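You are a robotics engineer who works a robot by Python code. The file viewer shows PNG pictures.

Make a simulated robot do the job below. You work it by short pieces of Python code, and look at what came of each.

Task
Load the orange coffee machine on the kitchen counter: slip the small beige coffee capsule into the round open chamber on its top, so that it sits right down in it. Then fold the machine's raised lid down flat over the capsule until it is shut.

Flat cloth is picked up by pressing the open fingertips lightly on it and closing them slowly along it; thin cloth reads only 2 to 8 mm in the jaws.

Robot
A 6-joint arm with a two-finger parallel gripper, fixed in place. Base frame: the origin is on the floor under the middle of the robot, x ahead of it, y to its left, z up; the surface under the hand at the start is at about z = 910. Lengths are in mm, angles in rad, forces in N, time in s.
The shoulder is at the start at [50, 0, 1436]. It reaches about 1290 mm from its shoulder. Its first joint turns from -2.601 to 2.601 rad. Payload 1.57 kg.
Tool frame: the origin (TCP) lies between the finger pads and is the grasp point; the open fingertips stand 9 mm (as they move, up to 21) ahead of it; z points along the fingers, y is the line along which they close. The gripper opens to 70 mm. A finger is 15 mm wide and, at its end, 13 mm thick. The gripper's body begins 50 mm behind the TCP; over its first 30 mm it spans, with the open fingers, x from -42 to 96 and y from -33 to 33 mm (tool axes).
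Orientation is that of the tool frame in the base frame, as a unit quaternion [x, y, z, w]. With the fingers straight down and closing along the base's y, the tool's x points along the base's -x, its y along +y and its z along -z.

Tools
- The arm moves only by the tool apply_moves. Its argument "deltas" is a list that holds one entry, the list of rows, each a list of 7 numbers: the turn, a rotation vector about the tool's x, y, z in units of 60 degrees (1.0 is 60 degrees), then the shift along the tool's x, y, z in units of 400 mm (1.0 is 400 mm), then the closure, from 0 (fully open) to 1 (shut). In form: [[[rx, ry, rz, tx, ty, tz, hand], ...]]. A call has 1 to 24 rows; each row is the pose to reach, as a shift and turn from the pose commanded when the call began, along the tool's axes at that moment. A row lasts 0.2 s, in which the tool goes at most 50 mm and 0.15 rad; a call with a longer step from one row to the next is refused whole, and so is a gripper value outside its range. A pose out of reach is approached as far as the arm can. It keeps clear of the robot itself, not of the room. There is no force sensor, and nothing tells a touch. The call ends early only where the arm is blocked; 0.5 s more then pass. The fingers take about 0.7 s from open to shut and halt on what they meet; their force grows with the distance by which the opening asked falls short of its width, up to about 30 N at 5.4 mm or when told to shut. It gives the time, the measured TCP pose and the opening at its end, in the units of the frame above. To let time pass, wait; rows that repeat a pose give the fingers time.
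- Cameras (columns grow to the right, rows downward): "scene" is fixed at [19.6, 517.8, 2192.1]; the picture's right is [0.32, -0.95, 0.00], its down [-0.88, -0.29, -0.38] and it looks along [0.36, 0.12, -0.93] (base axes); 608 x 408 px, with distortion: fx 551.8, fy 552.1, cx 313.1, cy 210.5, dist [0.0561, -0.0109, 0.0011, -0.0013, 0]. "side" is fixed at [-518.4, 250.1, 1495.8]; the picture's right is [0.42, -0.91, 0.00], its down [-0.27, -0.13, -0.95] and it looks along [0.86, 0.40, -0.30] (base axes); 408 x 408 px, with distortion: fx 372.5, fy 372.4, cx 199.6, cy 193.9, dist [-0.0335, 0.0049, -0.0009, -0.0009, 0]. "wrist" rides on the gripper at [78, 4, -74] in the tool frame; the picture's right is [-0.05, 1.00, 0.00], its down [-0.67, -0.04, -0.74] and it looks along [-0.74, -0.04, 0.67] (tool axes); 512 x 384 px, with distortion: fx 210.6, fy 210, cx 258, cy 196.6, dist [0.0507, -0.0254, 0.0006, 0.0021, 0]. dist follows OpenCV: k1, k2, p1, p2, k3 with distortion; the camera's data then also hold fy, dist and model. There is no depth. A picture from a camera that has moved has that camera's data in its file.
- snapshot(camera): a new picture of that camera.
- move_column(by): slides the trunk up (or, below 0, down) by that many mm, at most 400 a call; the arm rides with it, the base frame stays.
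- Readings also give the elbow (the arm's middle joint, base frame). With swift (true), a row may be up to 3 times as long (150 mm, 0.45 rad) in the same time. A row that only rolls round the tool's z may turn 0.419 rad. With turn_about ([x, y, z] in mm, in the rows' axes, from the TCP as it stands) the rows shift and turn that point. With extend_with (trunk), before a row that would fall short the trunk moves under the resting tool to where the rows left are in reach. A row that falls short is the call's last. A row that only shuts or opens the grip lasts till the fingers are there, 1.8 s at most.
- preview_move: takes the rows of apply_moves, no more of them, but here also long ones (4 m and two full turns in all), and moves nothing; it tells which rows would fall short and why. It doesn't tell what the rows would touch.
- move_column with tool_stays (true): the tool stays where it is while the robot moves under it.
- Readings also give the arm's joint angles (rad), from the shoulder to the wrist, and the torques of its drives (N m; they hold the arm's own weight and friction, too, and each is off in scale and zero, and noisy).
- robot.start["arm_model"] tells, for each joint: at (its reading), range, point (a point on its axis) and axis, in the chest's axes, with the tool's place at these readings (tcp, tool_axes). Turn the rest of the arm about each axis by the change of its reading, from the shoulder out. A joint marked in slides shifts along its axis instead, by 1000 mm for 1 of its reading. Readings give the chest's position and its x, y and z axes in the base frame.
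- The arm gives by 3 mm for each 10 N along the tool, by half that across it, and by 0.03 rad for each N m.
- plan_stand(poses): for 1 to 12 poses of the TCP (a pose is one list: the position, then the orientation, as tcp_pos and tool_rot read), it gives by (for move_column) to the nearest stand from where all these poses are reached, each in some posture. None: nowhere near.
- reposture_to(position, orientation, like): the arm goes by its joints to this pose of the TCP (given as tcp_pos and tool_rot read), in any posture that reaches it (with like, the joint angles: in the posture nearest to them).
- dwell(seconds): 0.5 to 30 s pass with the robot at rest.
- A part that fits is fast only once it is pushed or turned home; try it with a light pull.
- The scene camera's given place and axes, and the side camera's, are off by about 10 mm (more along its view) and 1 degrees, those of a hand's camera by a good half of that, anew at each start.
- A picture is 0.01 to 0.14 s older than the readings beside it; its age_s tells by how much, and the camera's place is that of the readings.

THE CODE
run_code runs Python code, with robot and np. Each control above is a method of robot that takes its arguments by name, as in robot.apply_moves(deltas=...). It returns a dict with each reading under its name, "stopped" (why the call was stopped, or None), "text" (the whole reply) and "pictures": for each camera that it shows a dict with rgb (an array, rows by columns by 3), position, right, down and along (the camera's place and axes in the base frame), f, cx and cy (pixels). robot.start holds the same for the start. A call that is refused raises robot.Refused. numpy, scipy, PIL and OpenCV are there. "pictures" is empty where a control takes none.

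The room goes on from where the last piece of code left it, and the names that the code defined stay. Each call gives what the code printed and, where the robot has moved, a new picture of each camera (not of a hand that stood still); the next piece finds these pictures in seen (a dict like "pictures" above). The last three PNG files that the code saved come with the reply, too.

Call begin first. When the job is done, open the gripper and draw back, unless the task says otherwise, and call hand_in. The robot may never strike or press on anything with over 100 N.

Request:
begin()

```text
The code runs in /workdir/runs/start0.
time: 0.0
tcp_pos: [889.3, 275.7, 1249.5]
tool_rot: [0.0, 1.0, 0.001, 0.0]
grip_width: 69.4
joint angles: [-0.318, 0.0, 0.185, 0.218, 0.0, -1.571, 0.318]
joint torques: [-0.01, -0.02, -0.31, -0.2, 0.01, -0.03, 0.0]
elbow: [793.9, 243.3, 1437.3]
trunk travel left (down, up): [-931.0, 39.0]
chest position: [0.3, 0.0, 1436.2]
chest axes: [[1.0, 0.0, 0.0], [0.0, 1.0, 0.0], [0.0, 0.0, 1.0]]
at 0 s; pictures: scene, wrist, side
```

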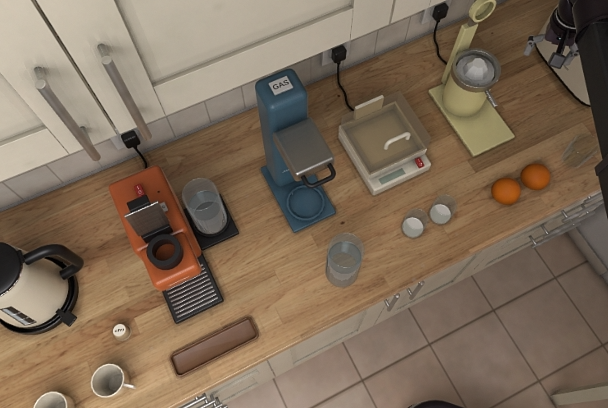

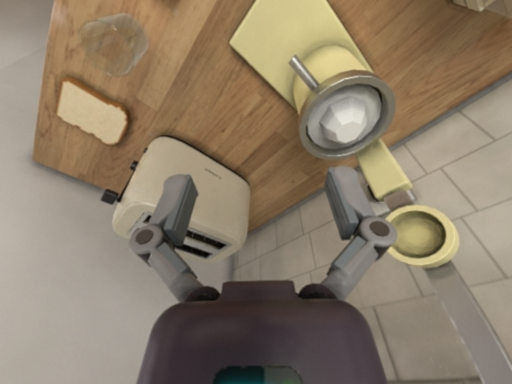

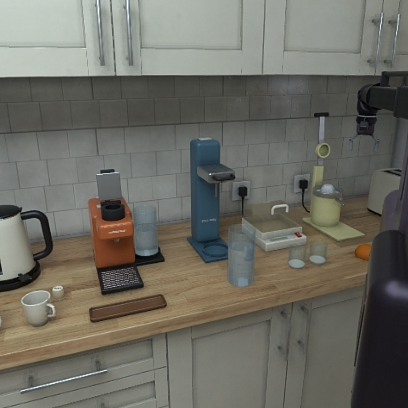

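```python
import pprint
s=robot.start
for k,v in s.items():
    if k!='pictures': 
        print(k, ':'); pprint.pprint(v, width=160)
for k,p in s['pictures'].items():
    print(k,{kk:(vv if kk!='rgb' else vv.shape) for kk,vv in p.items()})
from PIL import Image
def crop(p,box,sc,name):
    im=Image.fromarray(np.asarray(p['rgb']).astype(np.uint8)).crop(box)
    im=im.resize((int(im.width*sc),int(im.height*sc)),Image.BICUBIC); im.save(name)
crop(s['pictures']['scene'],(60,140,280,400),4,'a.png')
crop(s['pictures']['side'],(10,150,190,340),5,'b.png')
```

```text
stopped :
None
text :
('time: 0.0\n'
 'tcp_pos: [889.3, 275.7, 1249.5]\n'
 'tool_rot: [0.0, 1.0, 0.001, 0.0]\n'
 'grip_width: 69.4\n'
 'joint angles: [-0.318, 0.0, 0.185, 0.218, 0.0, -1.571, 0.318]\n'
 'joint torques: [-0.01, -0.02, -0.31, -0.2, 0.01, -0.03, 0.0]\n'
 'elbow: [793.9, 243.3, 1437.3]\n'
 'trunk travel left (down, up): [-931.0, 39.0]\n'
 'chest position: [0.3, 0.0, 1436.2]\n'
 'chest axes: [[1.0, 0.0, 0.0], [0.0, 1.0, 0.0], [0.0, 0.0, 1.0]]')
time :
0.0
tcp_pos :
[889.3, 275.7, 1249.5]
tool_rot :
[0.0, 1.0, 0.001, 0.0]
grip_width :
69.4
joint angles :
[-0.318, 0.0, 0.185, 0.218, 0.0, -1.571, 0.318]
joint torques :
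[-0.01, -0.02, -0.31, -0.2, 0.01, -0.03, 0.0]
elbow :
[793.9, 243.3, 1437.3]
trunk travel left (down, up) :
[-931.0, 39.0]
chest position :
[0.3, 0.0, 1436.2]
chest axes :
[[1.0, 0.0, 0.0], [0.0, 1.0, 0.0], [0.0, 0.0, 1.0]]
arm_model :
{'at': [-0.31713, 0.00017, 0.185, 0.21764, 0.0, -1.5708, 0.31713],
 'axis': [[0.0, 0.0, -1.0], [0.0, 0.0, 0.0], [0.9501, 0.3119, 0.0], [0.9501, 0.3119, 0.0], [0.9501, 0.3119, 0.0], [0.3119, -0.9501, 0.0], [0.0, 0.0, -1.0]],
 'point': [[50.0, -0.1, -109.8], [50.0, -0.1, 0.2], [567.8, 169.9, 0.2], [793.6, 244.0, 0.2], [793.6, 244.0, 0.2], [888.6, 275.2, 0.2], [888.6, 275.2, -64.8]],
 'range': [[-2.56563, 2.56563], [0.0, 0.0], [0.0, 0.31416], [0.0, 0.31416], [-2.86234, 2.86234], [-2.00713, 2.00713], [-3.00197, 3.00197]],
 'slides': [False, False, True, True, False, False, False],
 'tcp': [888.6, 275.2, -185.9],
 'tool_axes': [[-1.0, 0.0, 0.0], [0.0001, 1.0, 0.0], [0.0, 0.0, -1.0]]}
scene {'position': array([  19.6,  517.8, 2192.1]), 'right': array([ 0.3153, -0.949 ,  0.    ]), 'down': array([-0.8787, -0.292 , -0.3777]), 'along': array([ 0.3584,  0.1191, -0.9259]), 'f': 551.8, 'cx': 313.1, 'cy': 210.5, 'fy': 552.1, 'dist': array([ 0.0561, -0.0109,  0.0011, -0.0013,  0.    ]), 'model': 'radial', 'age_s': 0.023, 'rgb': (408, 608, 3)}
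wrist {'position': array([ 809.8,  279.5, 1322.9]), 'right': array([ 0.0531,  0.9986, -0.0021]), 'down': array([ 0.6665, -0.0339,  0.7447]), 'along': array([ 0.7435, -0.041 , -0.6674]), 'f': 210.6, 'cx': 258.0, 'cy': 196.6, 'fy': 210.0, 'dist': array([ 0.0507, -0.0254,  0.0006,  0.0021,  0.    ]), 'model': 'radial', 'age_s': 0.042, 'rgb': (384, 512, 3)}
side {'position': array([-518.4,  250.1, 1495.8]), 'right': array([ 0.4238, -0.9058,  0.    ]), 'down': array([-0.2687, -0.1257, -0.955 ]), 'along': array([ 0.865 ,  0.4047, -0.2966]), 'f': 372.5, 'cx': 199.6, 'cy': 193.9, 'fy': 372.4, 'dist': array([-0.0335,  0.0049, -0.0009, -0.0009,  0.    ]), 'model': 'radial', 'age_s': 0.049, 'rgb': (408, 408, 3)}
at 0 s; pictures: a.png, b.png
```

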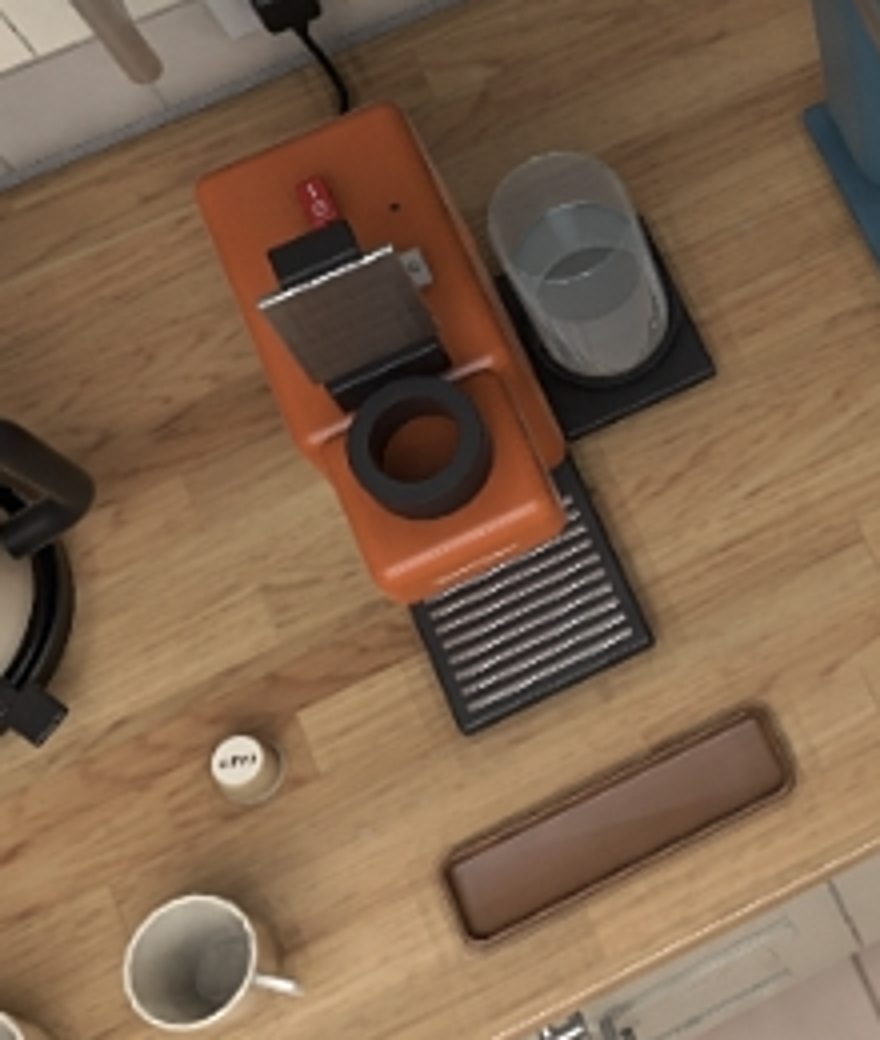

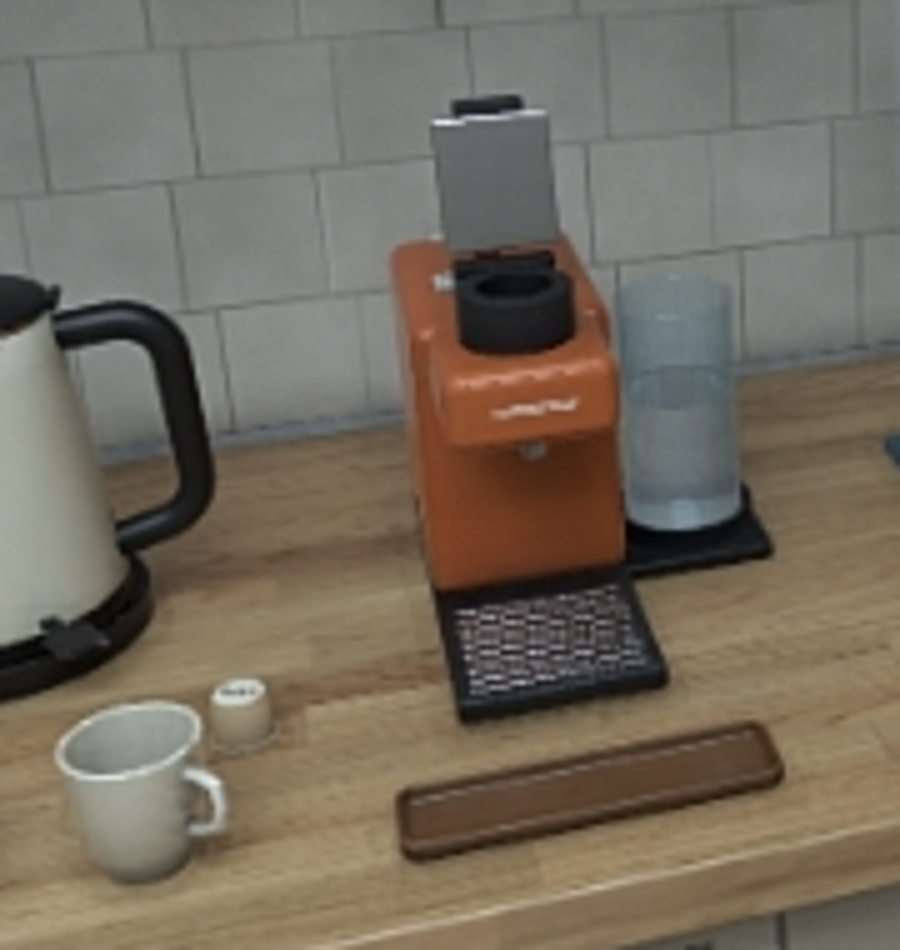

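```python
import cv2
from scipy.spatial.transform import Rotation as Rot
np.set_printoptions(precision=2,suppress=True,linewidth=160)
def KD(p):
    return np.array([[p['f'],0,p['cx']],[0,p.get('fy',p['f']),p['cy']],[0,0,1.]]),np.array(p['dist'],float)
def Rc(p): return np.array([p['right'],p['down'],p['along']],float).T
def ray(p,u,v):
    K,D=KD(p)
    x=cv2.undistortPointsIter(np.array([[[u,v]]],float),K,D,None,None,(3,100,1e-9))[0,0]
    d=Rc(p)@np.array([x[0],x[1],1]); return np.array(p['position'],float),d/np.linalg.norm(d)
def onz(p,u,v,z):
    o,d=ray(p,u,v); return o+d*(z-o[2])/d[2]
def proj(p,X):
    K,D=KD(p); X=np.atleast_2d(np.array(X,float))
    Xc=(X-np.array(p['position']))@Rc(p)
    return cv2.projectPoints(Xc,np.zeros(3),np.zeros(3),K,D)[0][:,0]
def tri(obs):
    A=np.zeros((3,3));b=np.zeros(3);rs=[]
    for p,u,v in obs:
        o,d=ray(p,u,v);M=np.eye(3)-np.outer(d,d);A+=M;b+=M@o;rs.append((o,M))
    X=np.linalg.solve(A,b)
    return X,[round(float(np.linalg.norm(M@(X-o))),1) for o,M in rs]
S0=s['pictures']['scene'];D0=s['pictures']['side']
a=lambda u,v:(S0,60+u/4-.5,140+v/4-.5)
b=lambda u,v:(D0,10+u/5-.5,150+v/5-.5)
for n,A_,B_ in [('caps top',(238,760),(238,690)),('chamber top',(418,440),(514,285)),('lid L',(261,302),(432,122)),('lid R',(392,248),(547,112)),
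   ('tab L',(268,250),(452,100)),('tab R',(348,220),(522,96)),('tray FL',(465,730),(461,712)),('tray FR',(654,637),(668,675)),('cup',(190,962),(130,740)),('tank top',(562,215),(675,292))]:
    print(n,*tri([a(*A_),b(*B_)]))
```

```text
caps top [103.31 978.48 963.54] [14.2, 14.2]
chamber top [ 255.84  891.91 1158.12] [11.4, 11.4]
lid L [ 276.38  957.62 1239.81] [10.9, 10.9]
lid R [ 319.78  911.11 1240.56] [11.7, 11.7]
tab L [ 299.06  961.9  1247.27] [11.4, 11.4]
tab R [ 324.76  932.96 1246.93] [12.3, 12.3]
tray FL [156.77 872.51 948.23] [13.8, 13.8]
tray FR [237.3  792.47 947.67] [13.4, 13.4]
cup [   2.29  940.93 1001.76] [14.7, 14.7]
tank top [ 407.62  889.44 1105.75] [12.6, 12.6]
at 0 s; pictures: none, as the robot has not moved
```

```python
for n,A_,B_ in [('handle1 low',(97,158),(102,65)),('handle2 low',(148,138),(131,65)),('soda top',(280,85),(205,139)),('juicer ring',(483,10),(323,150)),('juicer cone',(478,66),(327,187)),('glass',(345,250),(241,229)),('socket',(339,54),(242,191)),('socket2',(440,12),(303,184)),('orange',(506,190),(364,251)),('kettle handle',(60,250),(40,213))]:
    X,r=tri([(S0,*A_),(D0,*B_)]);print(n,X,r,'n',(X[0]+X[1])*.7071,'r',np.hypot(X[0]-50,X[1]))
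for uv in [(200,395),(400,297),(600,195)]:
    print('edge',onz(S0,*uv,910))
for uv in [(0,212),(120,166),(400,52)]:
    print('wall',onz(S0,*uv,910))
print(onz(S0,121.5,333,910), onz(D0,58.5,297,910))
crop(S0,(0,0,608,408),2,'a.png');crop(D0,(0,0,408,408),2.5,'b.png')
```

```text
handle1 low [ 261.28  892.92 1530.48] [8.4, 8.4] n 816.1365503509818 r 917.5765569290787
handle2 low [ 310.57  841.18 1530.6 ] [9.2, 9.2] n 814.4046181501998 r 880.6145033087874
soda top [ 593.18  763.02 1304.89] [11.3, 11.3] n 958.9660894005794 r 936.6096888837504
juicer ring [ 960.25  428.31 1231.62] [10.2, 10.2] n 981.8486435036469 r 1005.9824073192162
juicer cone [ 922.34  394.47 1097.76] [8.8, 8.8] n 931.1125109898339 r 957.3804304923341
glass [ 382.81  557.78 1100.54] [10.4, 10.4] n 665.0902977582698 r 649.5232735093496
socket [ 891.15  727.17 1048.6 ] [10.7, 10.7] n 1144.3181875151622 r 1111.8985969891007
socket2 [1097.38  516.01 1050.47] [11.8, 11.8] n 1140.8290109081108 r 1167.591380751323
orange [699.31 237.43 958.15] [9.4, 9.4] n 662.3672314376721 r 691.3591161600506
kettle handle [ 196.29 1103.26 1125.41] [7.1, 7.1] n 918.9098008396708 r 1112.9155243000864
edge [ 24.11 780.09 910.  ]
edge [371.97 419.35 910.  ]
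edge [782.99  13.15 910.  ]
wall [ 269.58 1412.98  910.  ]
wall [ 476.76 1193.34  910.  ]
wall [1052.59  601.96  910.  ]
[  92.44 1001.98  910.  ] [135.42 993.96 910.  ]
at 0 s; pictures: a.png, b.png
```

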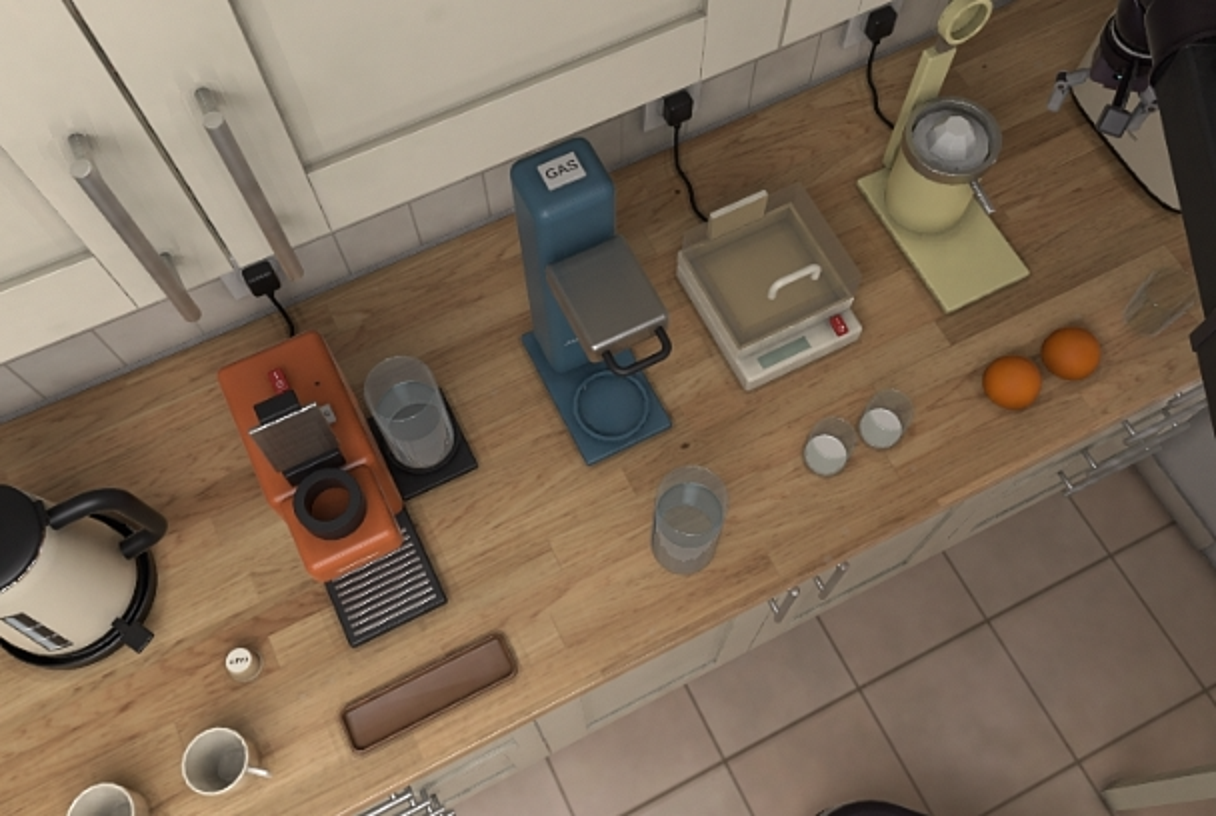

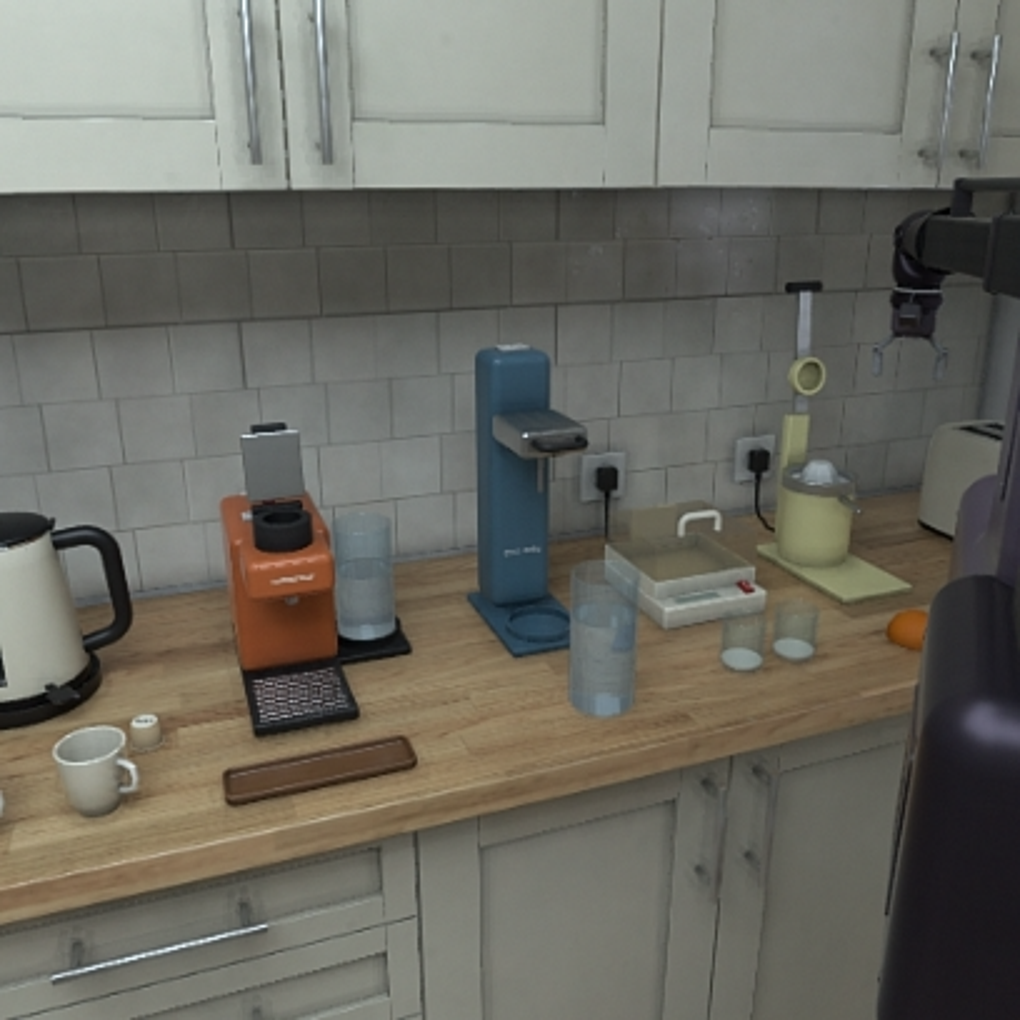

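```python
st={'r':robot.start}
def pose():
    r=st['r'];return np.array(r['tcp_pos'],float),Rot.from_quat(r['tool_rot'])
def Rdown(az,tilt=0):
    # tool -x points along azimuth az (deg); tilt>0: fingers point forward (along az)
    a=np.radians(az);f=np.array([np.cos(a),np.sin(a),0]);y=np.array([-np.sin(a),np.cos(a),0]);z=np.array([0,0,-1.])
    t=np.radians(tilt);zz=z*np.cos(t)+f*np.sin(t)
    return Rot.from_matrix(np.array([np.cross(y,zz),y,zz]).T)
def rows_for(poses,g,p0=None,R0=None):
    if p0 is None: p0,R0=pose()
    return [list(map(float,np.r_[(R0.inv()*R).as_rotvec()/(np.pi/3),R0.inv().apply(np.array(p)-p0)/400,g])) for p,R in poses]
def interp(p0,R0,p1,R1,step=30,rstep=0.1):
    rv=(R0.inv()*R1).as_rotvec();n=int(max(1,np.ceil(np.linalg.norm(np.array(p1)-p0)/step),np.ceil(np.linalg.norm(rv)/rstep)))
    return [(p0+(np.array(p1)-p0)*k/n,R0*Rot.from_rotvec(rv*k/n)) for k in range(1,n+1)]
p0,R0=pose()
for p1,R1 in [([620,190,1249.5],R0),([620,190,1150],R0),([620,190,1000],Rdown(45,20))]:
    r=robot.preview_move(deltas=[rows_for(interp(p0,R0,p1,R1,45,.14),0)]);print(r['text'])
print(robot.plan_stand(poses=[[103,978,930]+list(Rdown(60).as_quat())])['text'])
print(robot.plan_stand(poses=[[256,892,1150]+list(Rdown(45,20).as_quat())])['text'])
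```

```text
every row is in reach
would fall short: row 1, 2, 3, 4, 5, 6, 7 (row 1: the arm can't take that pose from this posture; short by 39.0 mm and 0.0 rad; the last pose is in reach with the trunk moved by -100.0 mm; with extend_with the robot looks for a place from which the rows are in reach)
would fall short: row 1, 2, 3, 4, 5, 6, 7, 8, 9 (row 1: the arm can't take that pose from this posture; short by 41.0 mm and 0.087 rad; no clear posture reaches the last pose from here; with extend_with the robot looks for a place from which the rows are in reach)
by: None
by: None
at 0 s; pictures: scene, wrist, side
```

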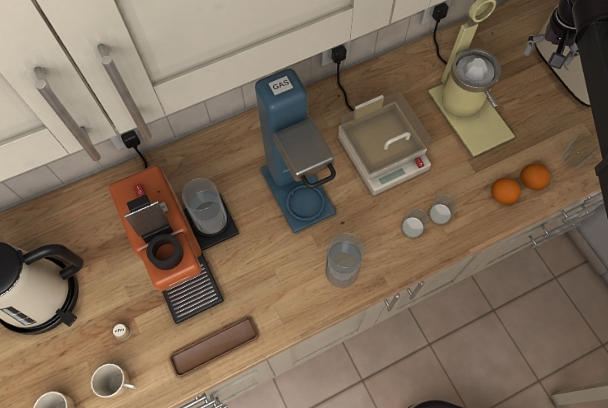

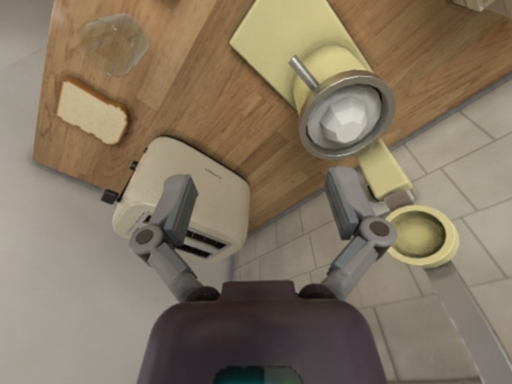

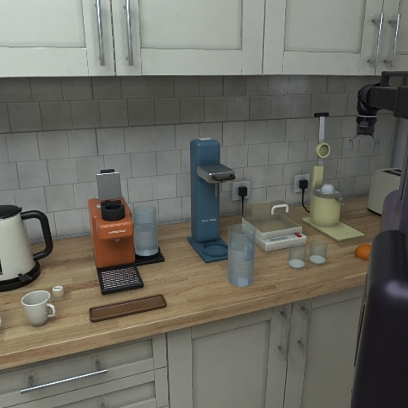

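```python
for dz in [-3,-10,-20,-30,10]:
    r=robot.preview_move(deltas=[rows_for(interp(p0,R0,p0+[0,0,dz],R0,45,.14),0)]);print(dz,r['text'])
for z in [930,936,940,1149.5]:
    print(z,robot.plan_stand(poses=[[103,978,z]+list(Rdown(60).as_quat())])['text'])
def polar(r,az,z): return np.array([50+r*np.cos(np.radians(az)),r*np.sin(np.radians(az)),z])
def do(poses,g,**kw):
    r=robot.apply_moves(deltas=[rows_for(poses,g)],**kw);st['r']=r
    return r
def show(r=None):
    r=r or st['r'];print({k:r[k] for k in ['time','tcp_pos','tool_rot','grip_width','joint angles','joint torques','chest position','stopped'] if k in r})
z0=p0[2]
path=interp(p0,R0,polar(600,18.2,z0),Rdown(18.2),35)
r=do(path,0);show();print(r['text'])
```

```text
-3 every row is in reach
-10 would fall short: row 1 (row 1: the arm can't take that pose from this posture; short by 10.0 mm and 0.0 rad; no clear posture reaches the last pose from here; with extend_with the robot looks for a place from which the rows are in reach)
-20 would fall short: row 1 (row 1: the arm can't take that pose from this posture; short by 20.0 mm and 0.0 rad; no clear posture reaches the last pose from here; with extend_with the robot looks for a place from which the rows are in reach)
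-30 would fall short: row 1 (row 1: the arm can't take that pose from this posture; short by 30.0 mm and 0.0 rad; no clear posture reaches the last pose from here; with extend_with the robot looks for a place from which the rows are in reach)
10 would fall short: row 1 (row 1: the arm can't take that pose from this posture; short by 10.0 mm and 0.0 rad; no clear posture reaches the last pose from here; with extend_with the robot looks for a place from which the rows are in reach)
930 by: None
936 by: None
940 by: None
1149.5 by: -100.0
{'time': 2.5, 'tcp_pos': [619.9, 186.2, 1248.6], 'tool_rot': [-0.157, 0.988, -0.001, 0.0], 'grip_width': 69.4, 'joint angles': [-0.316, 0.0, 0.045, 0.075, 0.0, -1.573, 0.002], 'joint torques': [-0.32, 0.01, -0.07, 0.13, -0.01, -0.12, 0.05], 'chest position': [0.5, 0.1, 1436.2], 'stopped': None}
time: 2.5
tcp_pos: [619.9, 186.2, 1248.6]
tool_rot: [-0.157, 0.988, -0.001, 0.0]
grip_width: 69.4
joint angles: [-0.316, 0.0, 0.045, 0.075, 0.0, -1.573, 0.002]
joint torques: [-0.32, 0.01, -0.07, 0.13, -0.01, -0.12, 0.05]
elbow: [526.8, 155.3, 1434.6]
joints allow a turn about the tool's z of: [2.967, -2.967]
trunk travel left (down, up): [-931.0, 39.0]
chest position: [0.5, 0.1, 1436.2]
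chest axes: [[1.0, 0.0, -0.0002], [0.0, 1.0, -0.0002], [0.0002, 0.0002, 1.0]]
at 2 s; pictures: scene, wrist, side
```

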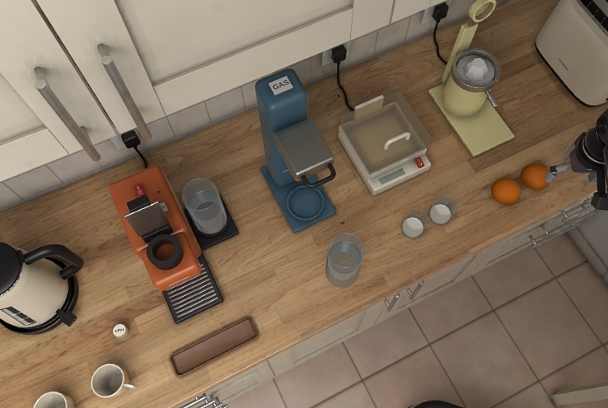

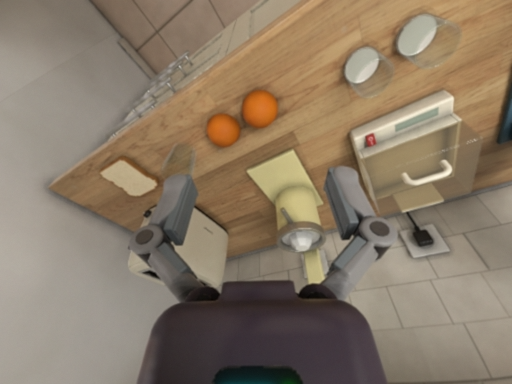

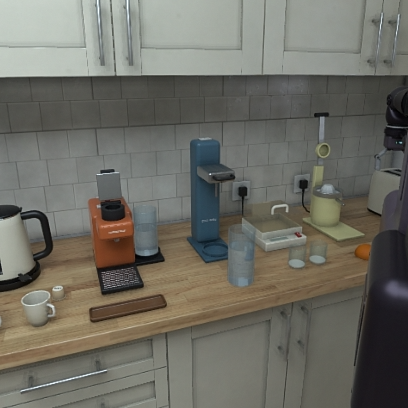

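```python
z0=1249.5
path=[(polar(600,az,z0),Rdown(az)) for az in np.linspace(18.2,76,21)[1:]]
r=do(path,0);show()
```

```text
{'time': 7.0, 'tcp_pos': [193.2, 582.7, 1249.1], 'tool_rot': [-0.616, 0.788, -0.001, 0.001], 'grip_width': 69.4, 'joint angles': [-1.332, 0.0, 0.047, 0.073, -0.003, -1.573, 0.005], 'joint torques': [0.25, 0.0, 0.04, 0.15, 0.09, 0.04, -0.04], 'chest position': [0.3, -0.2, 1436.2], 'stopped': None}
at 7 s; pictures: scene, wrist, side
```

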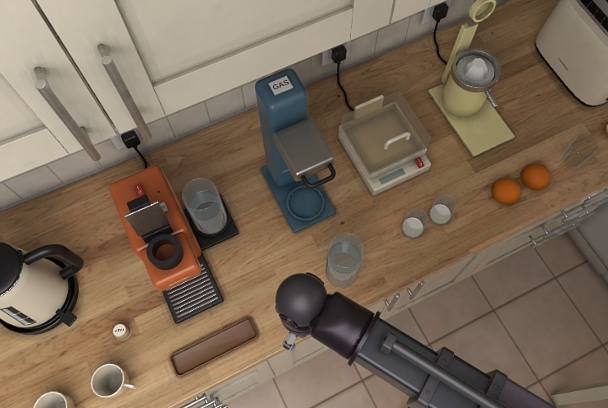

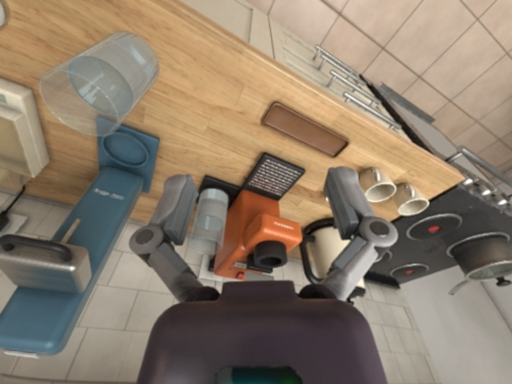

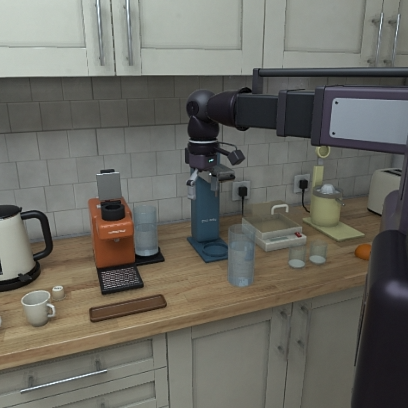

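```python
views=[]
def snap(tag=''):
    r=robot.snapshot(camera='wrist');p=r['pictures']['wrist']
    if 'tcp_pos' in r: st['r']=r
    P,R=pose();views.append(dict(p=p,P=P,R=R,tag=tag,g=st['r']['grip_width']));return p
def go(p1,R1,g,step=30,rstep=.1,**kw):
    p0,R0=pose();path=interp(p0,R0,np.array(p1,float),R1,step,rstep)
    while path:
        r=do(path[:24],g,**kw);path=path[24:]
        if r['stopped']: print('STOPPED',r['stopped']);break
    return r
def col(by):
    r=robot.move_column(by=float(by));st['r']=r
    if r['stopped']: print('STOPPED',r['stopped'])
    return r
def save(p,name,sc=2,box=None,rot=False):
    im=Image.fromarray(np.asarray(p['rgb']).astype(np.uint8))
    if box: im=im.crop(box)
    im=im.resize((int(im.width*sc),int(im.height*sc)),Image.BICUBIC)
    if rot: im=im.rotate(180)
    im.save(name)
r=robot.snapshot(camera='wrist');print(r.keys())
snap('far')
go([175,790,z0],Rdown(45),0);show();robot.dwell(seconds=.5);p=snap('front');save(p,'a.png',2)
```

```text
dict_keys(['stopped', 'text', 'taken', 'pictures'])
{'time': 8.9, 'tcp_pos': [173.7, 789.4, 1250.4], 'tool_rot': [-0.384, 0.924, 0.0, -0.003], 'grip_width': 69.4, 'joint angles': [-1.414, 0.0, 0.147, 0.171, 0.005, -1.573, 0.623], 'joint torques': [0.43, -0.02, 0.27, 0.2, 0.12, 0.08, -0.04], 'chest position': [0.0, 0.0, 1436.2], 'stopped': None}
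at 9 s; pictures: scene, wrist, side, a.png
```

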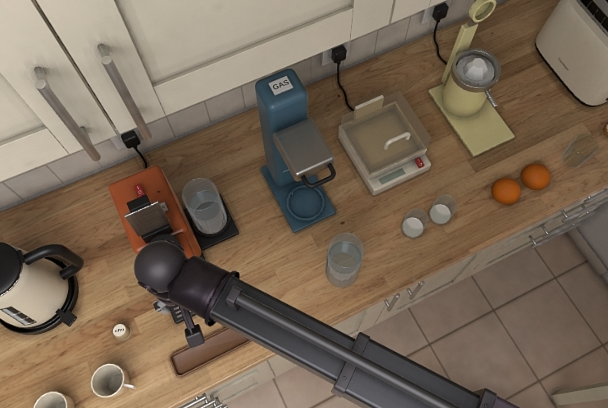

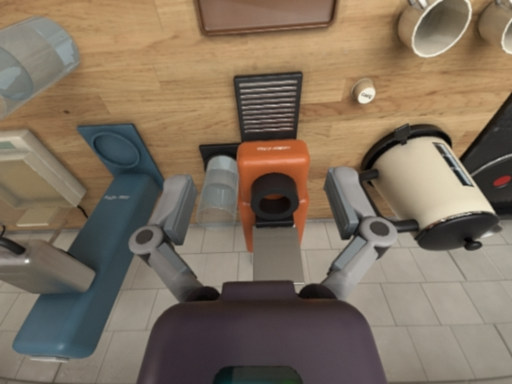

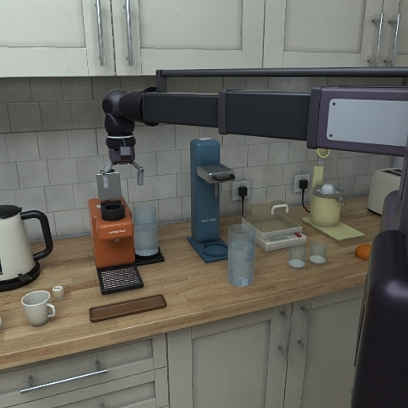

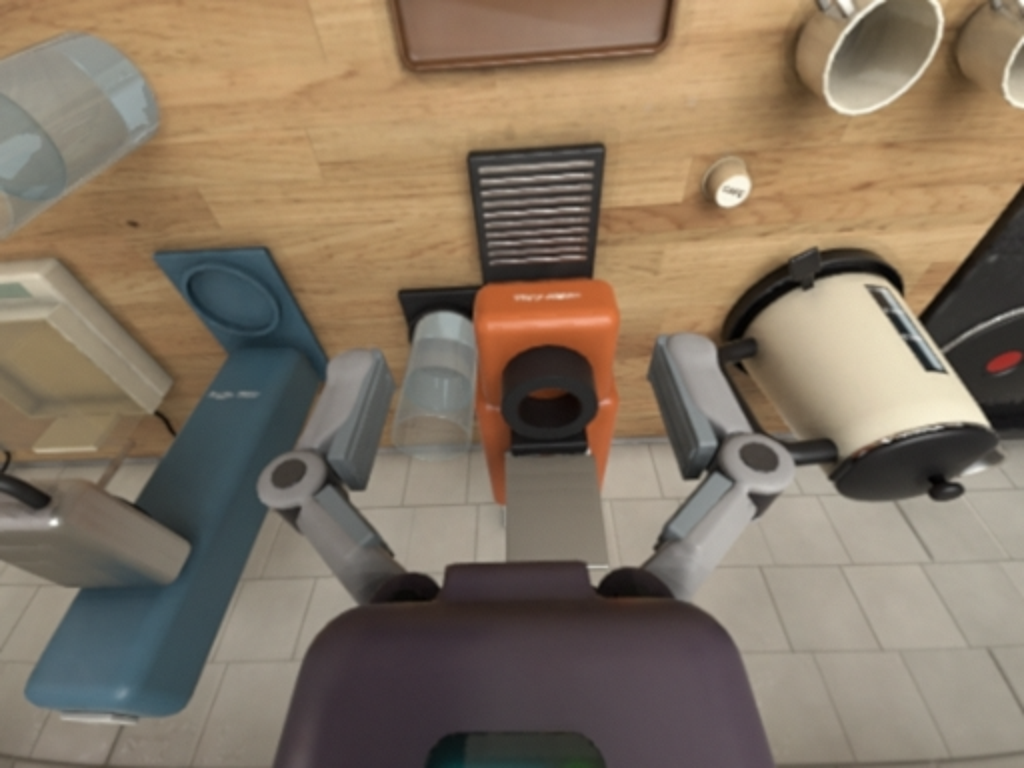

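```python
c45=np.sqrt(.5)
def W(n,t,z): return np.array([(n-t)*c45,(n+t)*c45,z])
def NT(X): X=np.asarray(X);return np.stack([(X[...,0]+X[...,1])*c45,(X[...,1]-X[...,0])*c45,X[...,2]],-1)
def settle():
    st['r']=robot.dwell(seconds=.5)
for i,(n,t,az) in enumerate([(730,340,90),(755,450,45),(740,560,0)]):
    go(W(n,t,z0),Rdown(az),0);settle();show();p=snap(f'v{i}');save(p,f'v{i}.png',2)
```

```text
{'time': 12.0, 'tcp_pos': [278.5, 756.3, 1249.0], 'tool_rot': [0.708, -0.707, -0.001, -0.003], 'grip_width': 69.4, 'joint angles': [-1.279, 0.0, 0.143, 0.166, 0.0, -1.564, -0.291], 'joint torques': [-0.21, -0.02, -0.26, 0.04, -0.02, -0.02, 0.02], 'chest position': [-0.2, 1.2, 1436.3], 'stopped': None}
{'time': 14.6, 'tcp_pos': [214.0, 852.3, 1249.9], 'tool_rot': [-0.383, 0.924, -0.003, -0.001], 'grip_width': 69.4, 'joint angles': [-1.381, 0.0, 0.183, 0.206, -0.002, -1.576, 0.593], 'joint torques': [0.17, 0.03, -0.07, -0.07, 0.01, -0.02, -0.01], 'chest position': [-0.2, 1.2, 1436.3], 'stopped': None}
{'time': 17.3, 'tcp_pos': [128.0, 920.2, 1249.1], 'tool_rot': [0.001, 1.0, 0.002, 0.001], 'grip_width': 69.4, 'joint angles': [-1.485, 0.0, 0.209, 0.232, -0.002, -1.567, 1.487], 'joint torques': [0.24, -0.03, -0.15, -0.22, 0.03, 0.01, -0.03], 'chest position': [-0.2, -0.2, 1435.8], 'stopped': None}
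at 17 s; pictures: scene, wrist, side, v0.png, v1.png, v2.png
```

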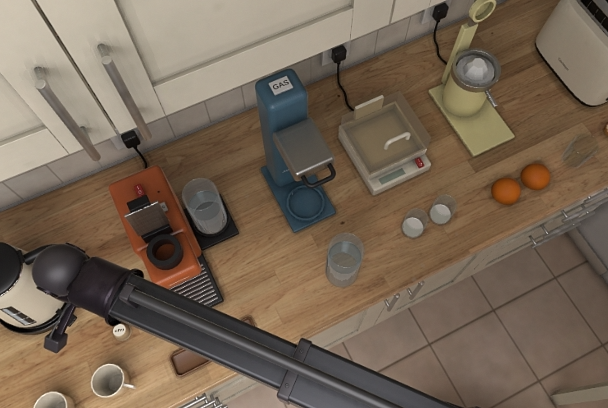

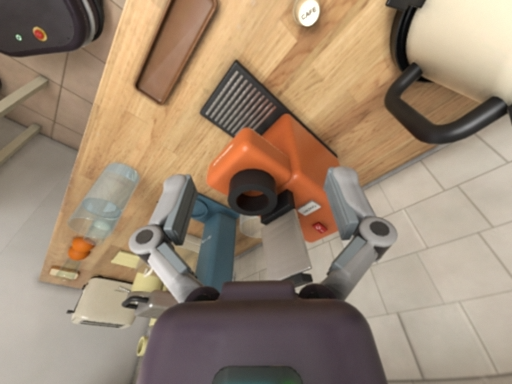

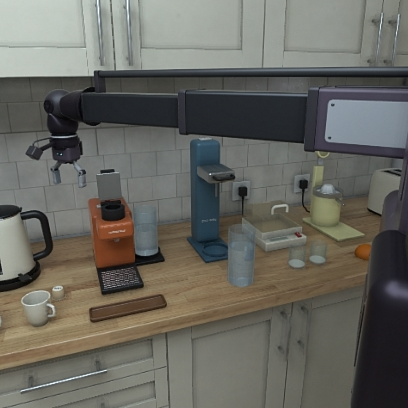

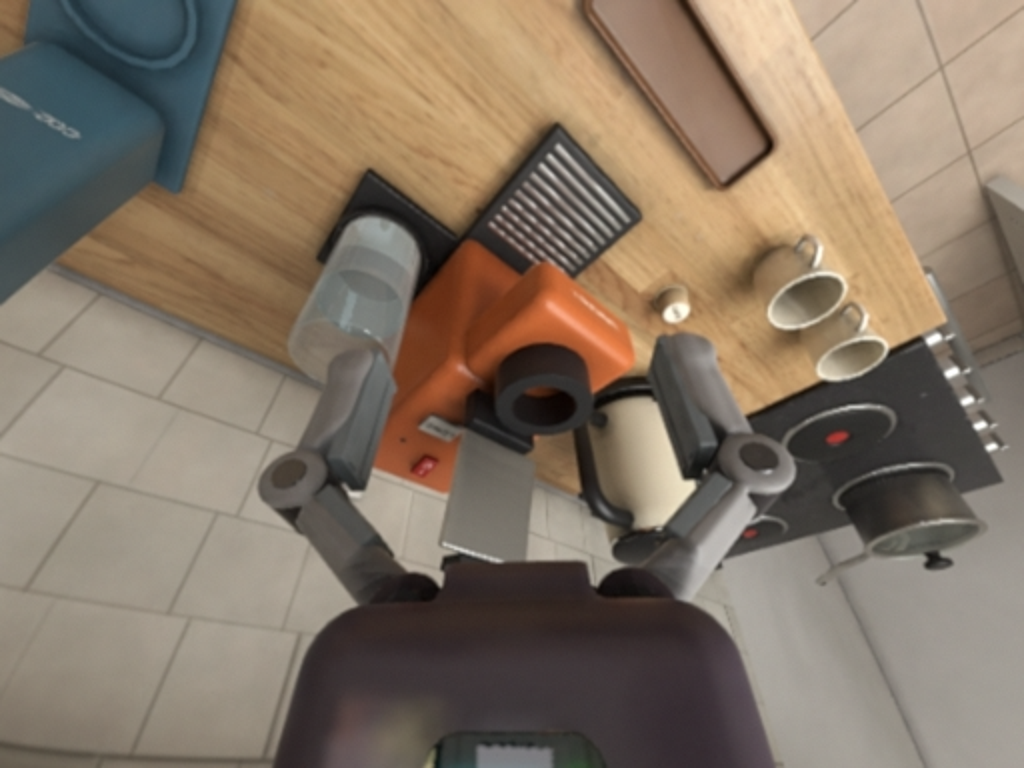

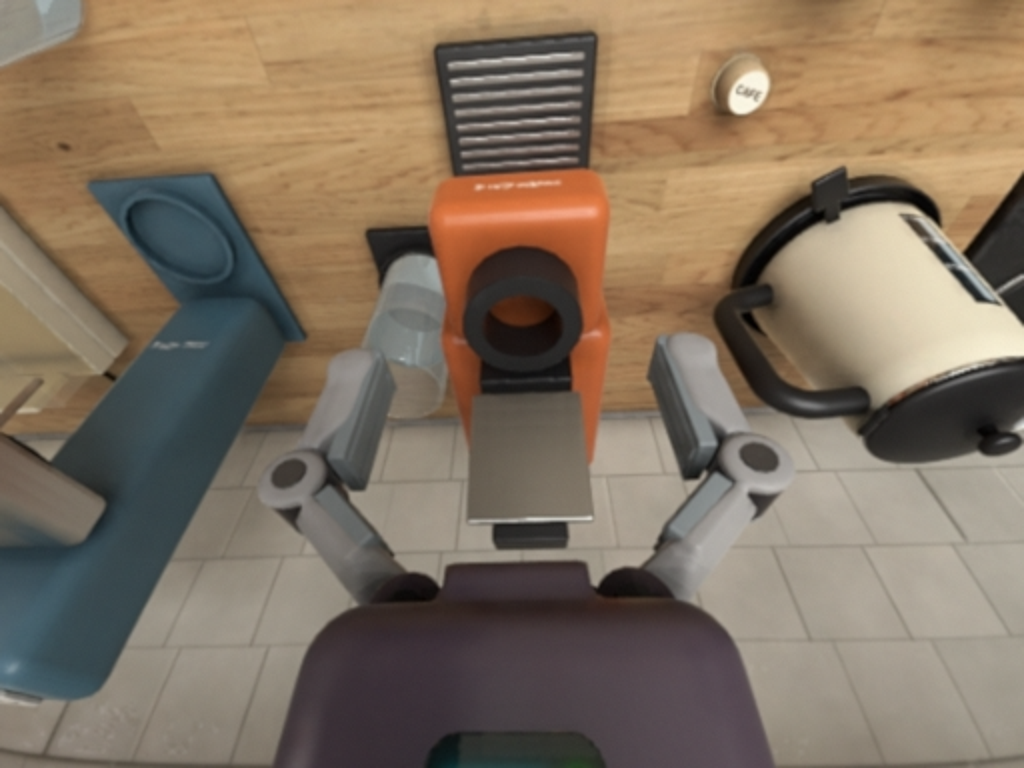

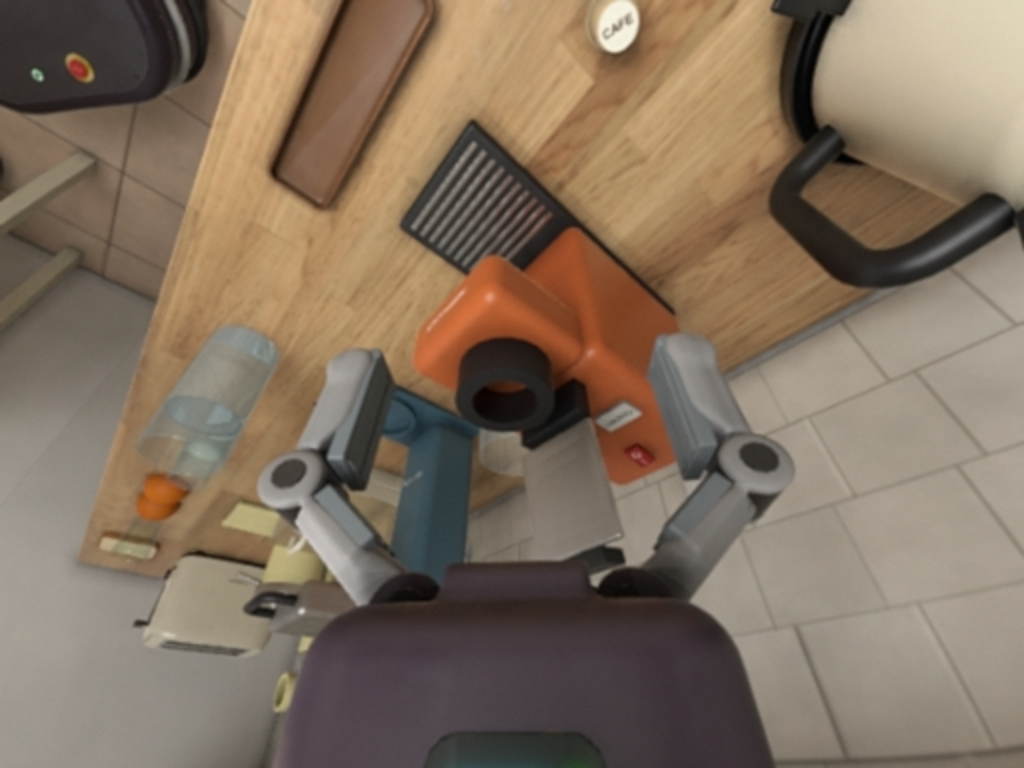

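```python
col(-70);show()
zz=pose()[0][2]
for i,(n,t,az) in enumerate([(770,585,-30),(700,615,45),(680,560,90)]):
    go(W(n,t,z0-70),Rdown(az),0);settle();show();p=snap(f'w{i}');save(p,f'w{i}.png',2)
```

```text
{'time': 18.6, 'tcp_pos': [128.1, 919.0, 1180.2], 'tool_rot': [0.0, 1.0, 0.002, 0.001], 'grip_width': 69.4, 'joint angles': [-1.487, 0.0, 0.209, 0.232, -0.002, -1.567, 1.487], 'joint torques': [-0.27, 0.01, 0.13, 0.0, 0.01, 0.03, 0.01], 'chest position': [-0.6, -0.3, 1366.9], 'stopped': None}
{'time': 20.7, 'tcp_pos': [131.1, 958.4, 1180.0], 'tool_rot': [0.257, 0.966, -0.002, -0.003], 'grip_width': 69.4, 'joint angles': [-1.485, 0.0, 0.23, 0.251, 0.003, -1.573, 2.009], 'joint torques': [-0.05, -0.03, -0.28, -0.25, 0.03, 0.02, -0.05], 'chest position': [-0.6, 0.1, 1366.8], 'stopped': None}
{'time': 24.6, 'tcp_pos': [59.3, 930.2, 1180.2], 'tool_rot': [-0.381, 0.925, -0.001, 0.002], 'grip_width': 69.4, 'joint angles': [-1.56, 0.0, 0.215, 0.236, -0.005, -1.571, 0.782], 'joint torques': [0.06, 0.0, 0.14, -0.35, 0.01, -0.02, 0.02], 'chest position': [-0.6, 0.1, 1366.8], 'stopped': None}
{'time': 27.3, 'tcp_pos': [83.4, 876.1, 1178.2], 'tool_rot': [-0.706, 0.708, 0.002, 0.004], 'grip_width': 69.4, 'joint angles': [-1.531, 0.0, 0.188, 0.208, -0.002, -1.564, -0.035], 'joint torques': [-0.12, 0.0, 0.01, 0.12, -0.01, -0.01, 0.01], 'chest position': [-0.6, 0.1, 1366.8], 'stopped': None}
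at 27 s; pictures: scene, wrist, side, w0.png, w1.png, w2.png
```

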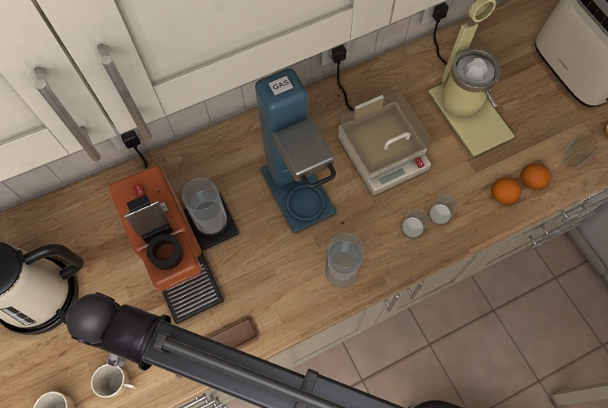

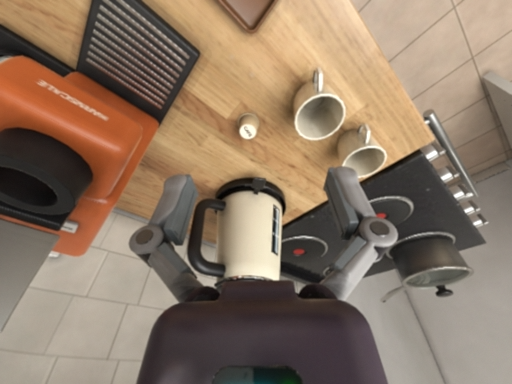

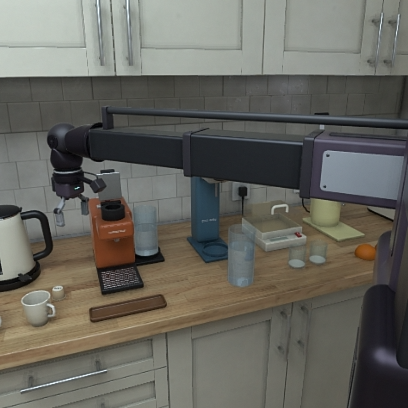

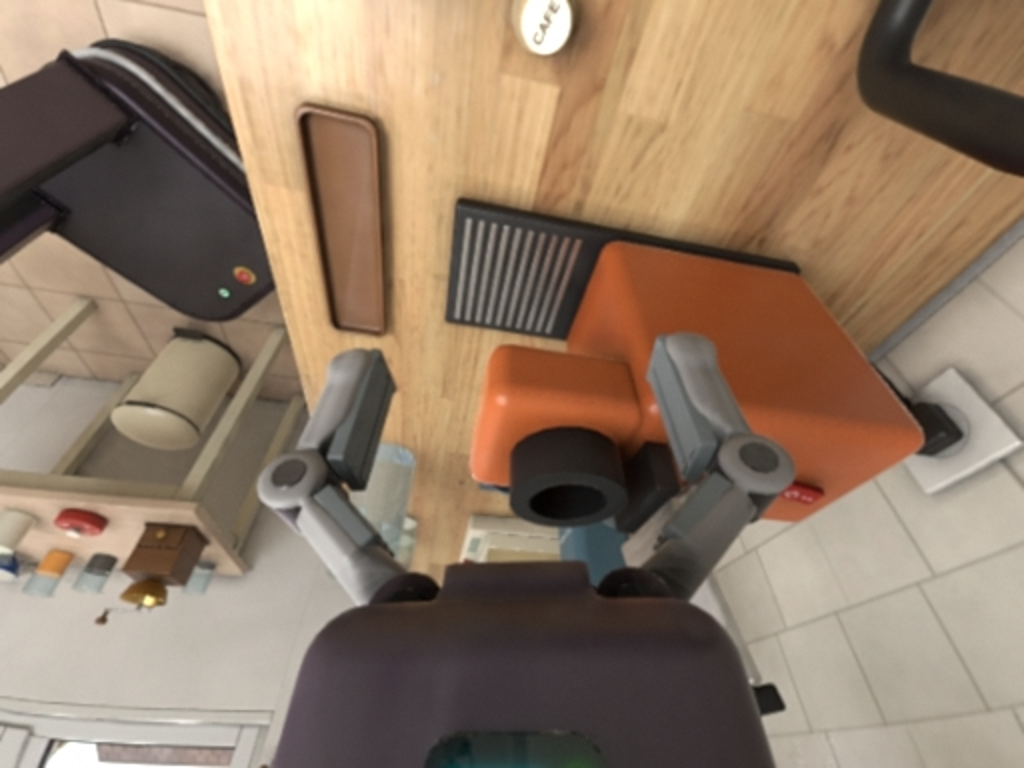

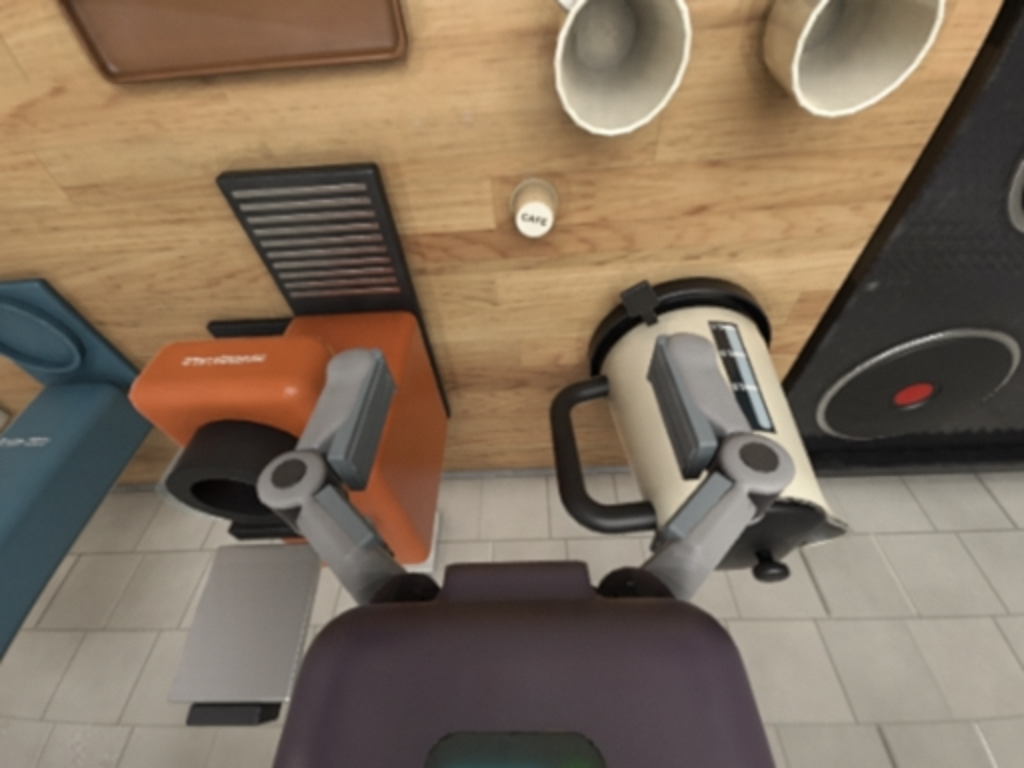

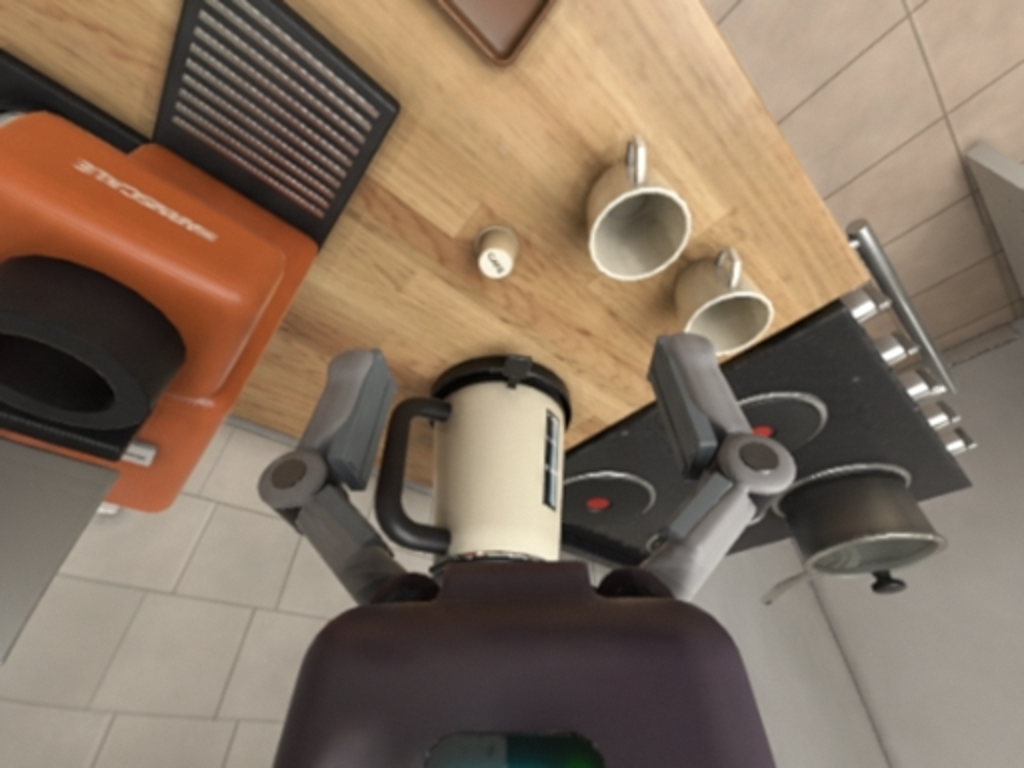

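```python
from scipy.optimize import least_squares
# nominal hand-eye
Ts=[];Rs=[]
for v in views:
    Ts.append(v['R'].inv().apply(v['p']['position']-v['P']));Rs.append((v['R'].inv()*Rot.from_matrix(Rc(v['p']))))
    print(v['tag'],Ts[-1],np.degrees(Rs[-1].as_rotvec()))
HT0=np.mean(Ts,0);HR0=Rot.concatenate(Rs).mean()
def cam(v,he=None,dp=None):
    he=HE if he is None else he
    P,R=v['P'],v['R']
    if dp is None: dp=v.get('dp')
    if dp is not None: P=P+dp[:3];R=Rot.from_rotvec(dp[3:])*R
    M=(R*HR0*Rot.from_rotvec(he[3:6])).as_matrix()
    q=dict(v['p']);q.update(position=P+R.apply(HT0+he[:3]),right=M[:,0],down=M[:,1],along=M[:,2]);return q
HE=np.zeros(6)
def ortho(p,z,n0,n1,t0,t1,res=1.):
    nn,tt=np.meshgrid(np.arange(n1,n0,-res),np.arange(t1,t0,-res),indexing='ij')
    X=np.stack([(nn-tt)*c45,(nn+tt)*c45,np.full(nn.shape,z*1.)],-1).reshape(-1,3)
    Xc=(X-p['position'])@Rc(p)
    uv=proj(p,X).astype(np.float32);bad=(Xc[:,2]<1)|(np.hypot(Xc[:,0],Xc[:,1])>1.7*Xc[:,2]);uv[bad]=-100
    uv=uv.reshape(nn.shape+(2,))
    return cv2.remap(np.asarray(p['rgb']).astype(np.uint8),uv[...,0],uv[...,1],cv2.INTER_CUBIC),uv
os_=[ortho(cam(v),910,560,960,250,750) for v in views]
Image.fromarray(np.vstack([np.hstack([o[0] for o in os_[:4]]),np.hstack([o[0] for o in os_[4:8]])])).save('a.png')
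```

```text
far [ 77.63   5.82 -74.74] [-36.81 -38.88  86.97]
front [ 78.81   4.38 -72.05] [-37.03 -38.78  86.88]
v0 [ 77.27   6.6  -74.26] [-36.86 -39.    87.1 ]
v1 [ 77.87   5.41 -74.1 ] [-37.01 -38.82  87.  ]
v2 [ 78.46   3.34 -74.14] [-36.87 -38.89  86.96]
w0 [ 79.41   5.26 -73.15] [-37.   -38.93  87.12]
w1 [ 77.03   4.69 -71.24] [-36.87 -39.    87.13]
w2 [ 76.98   3.87 -74.77] [-36.83 -38.81  87.06]
at 27 s; pictures: a.png
```

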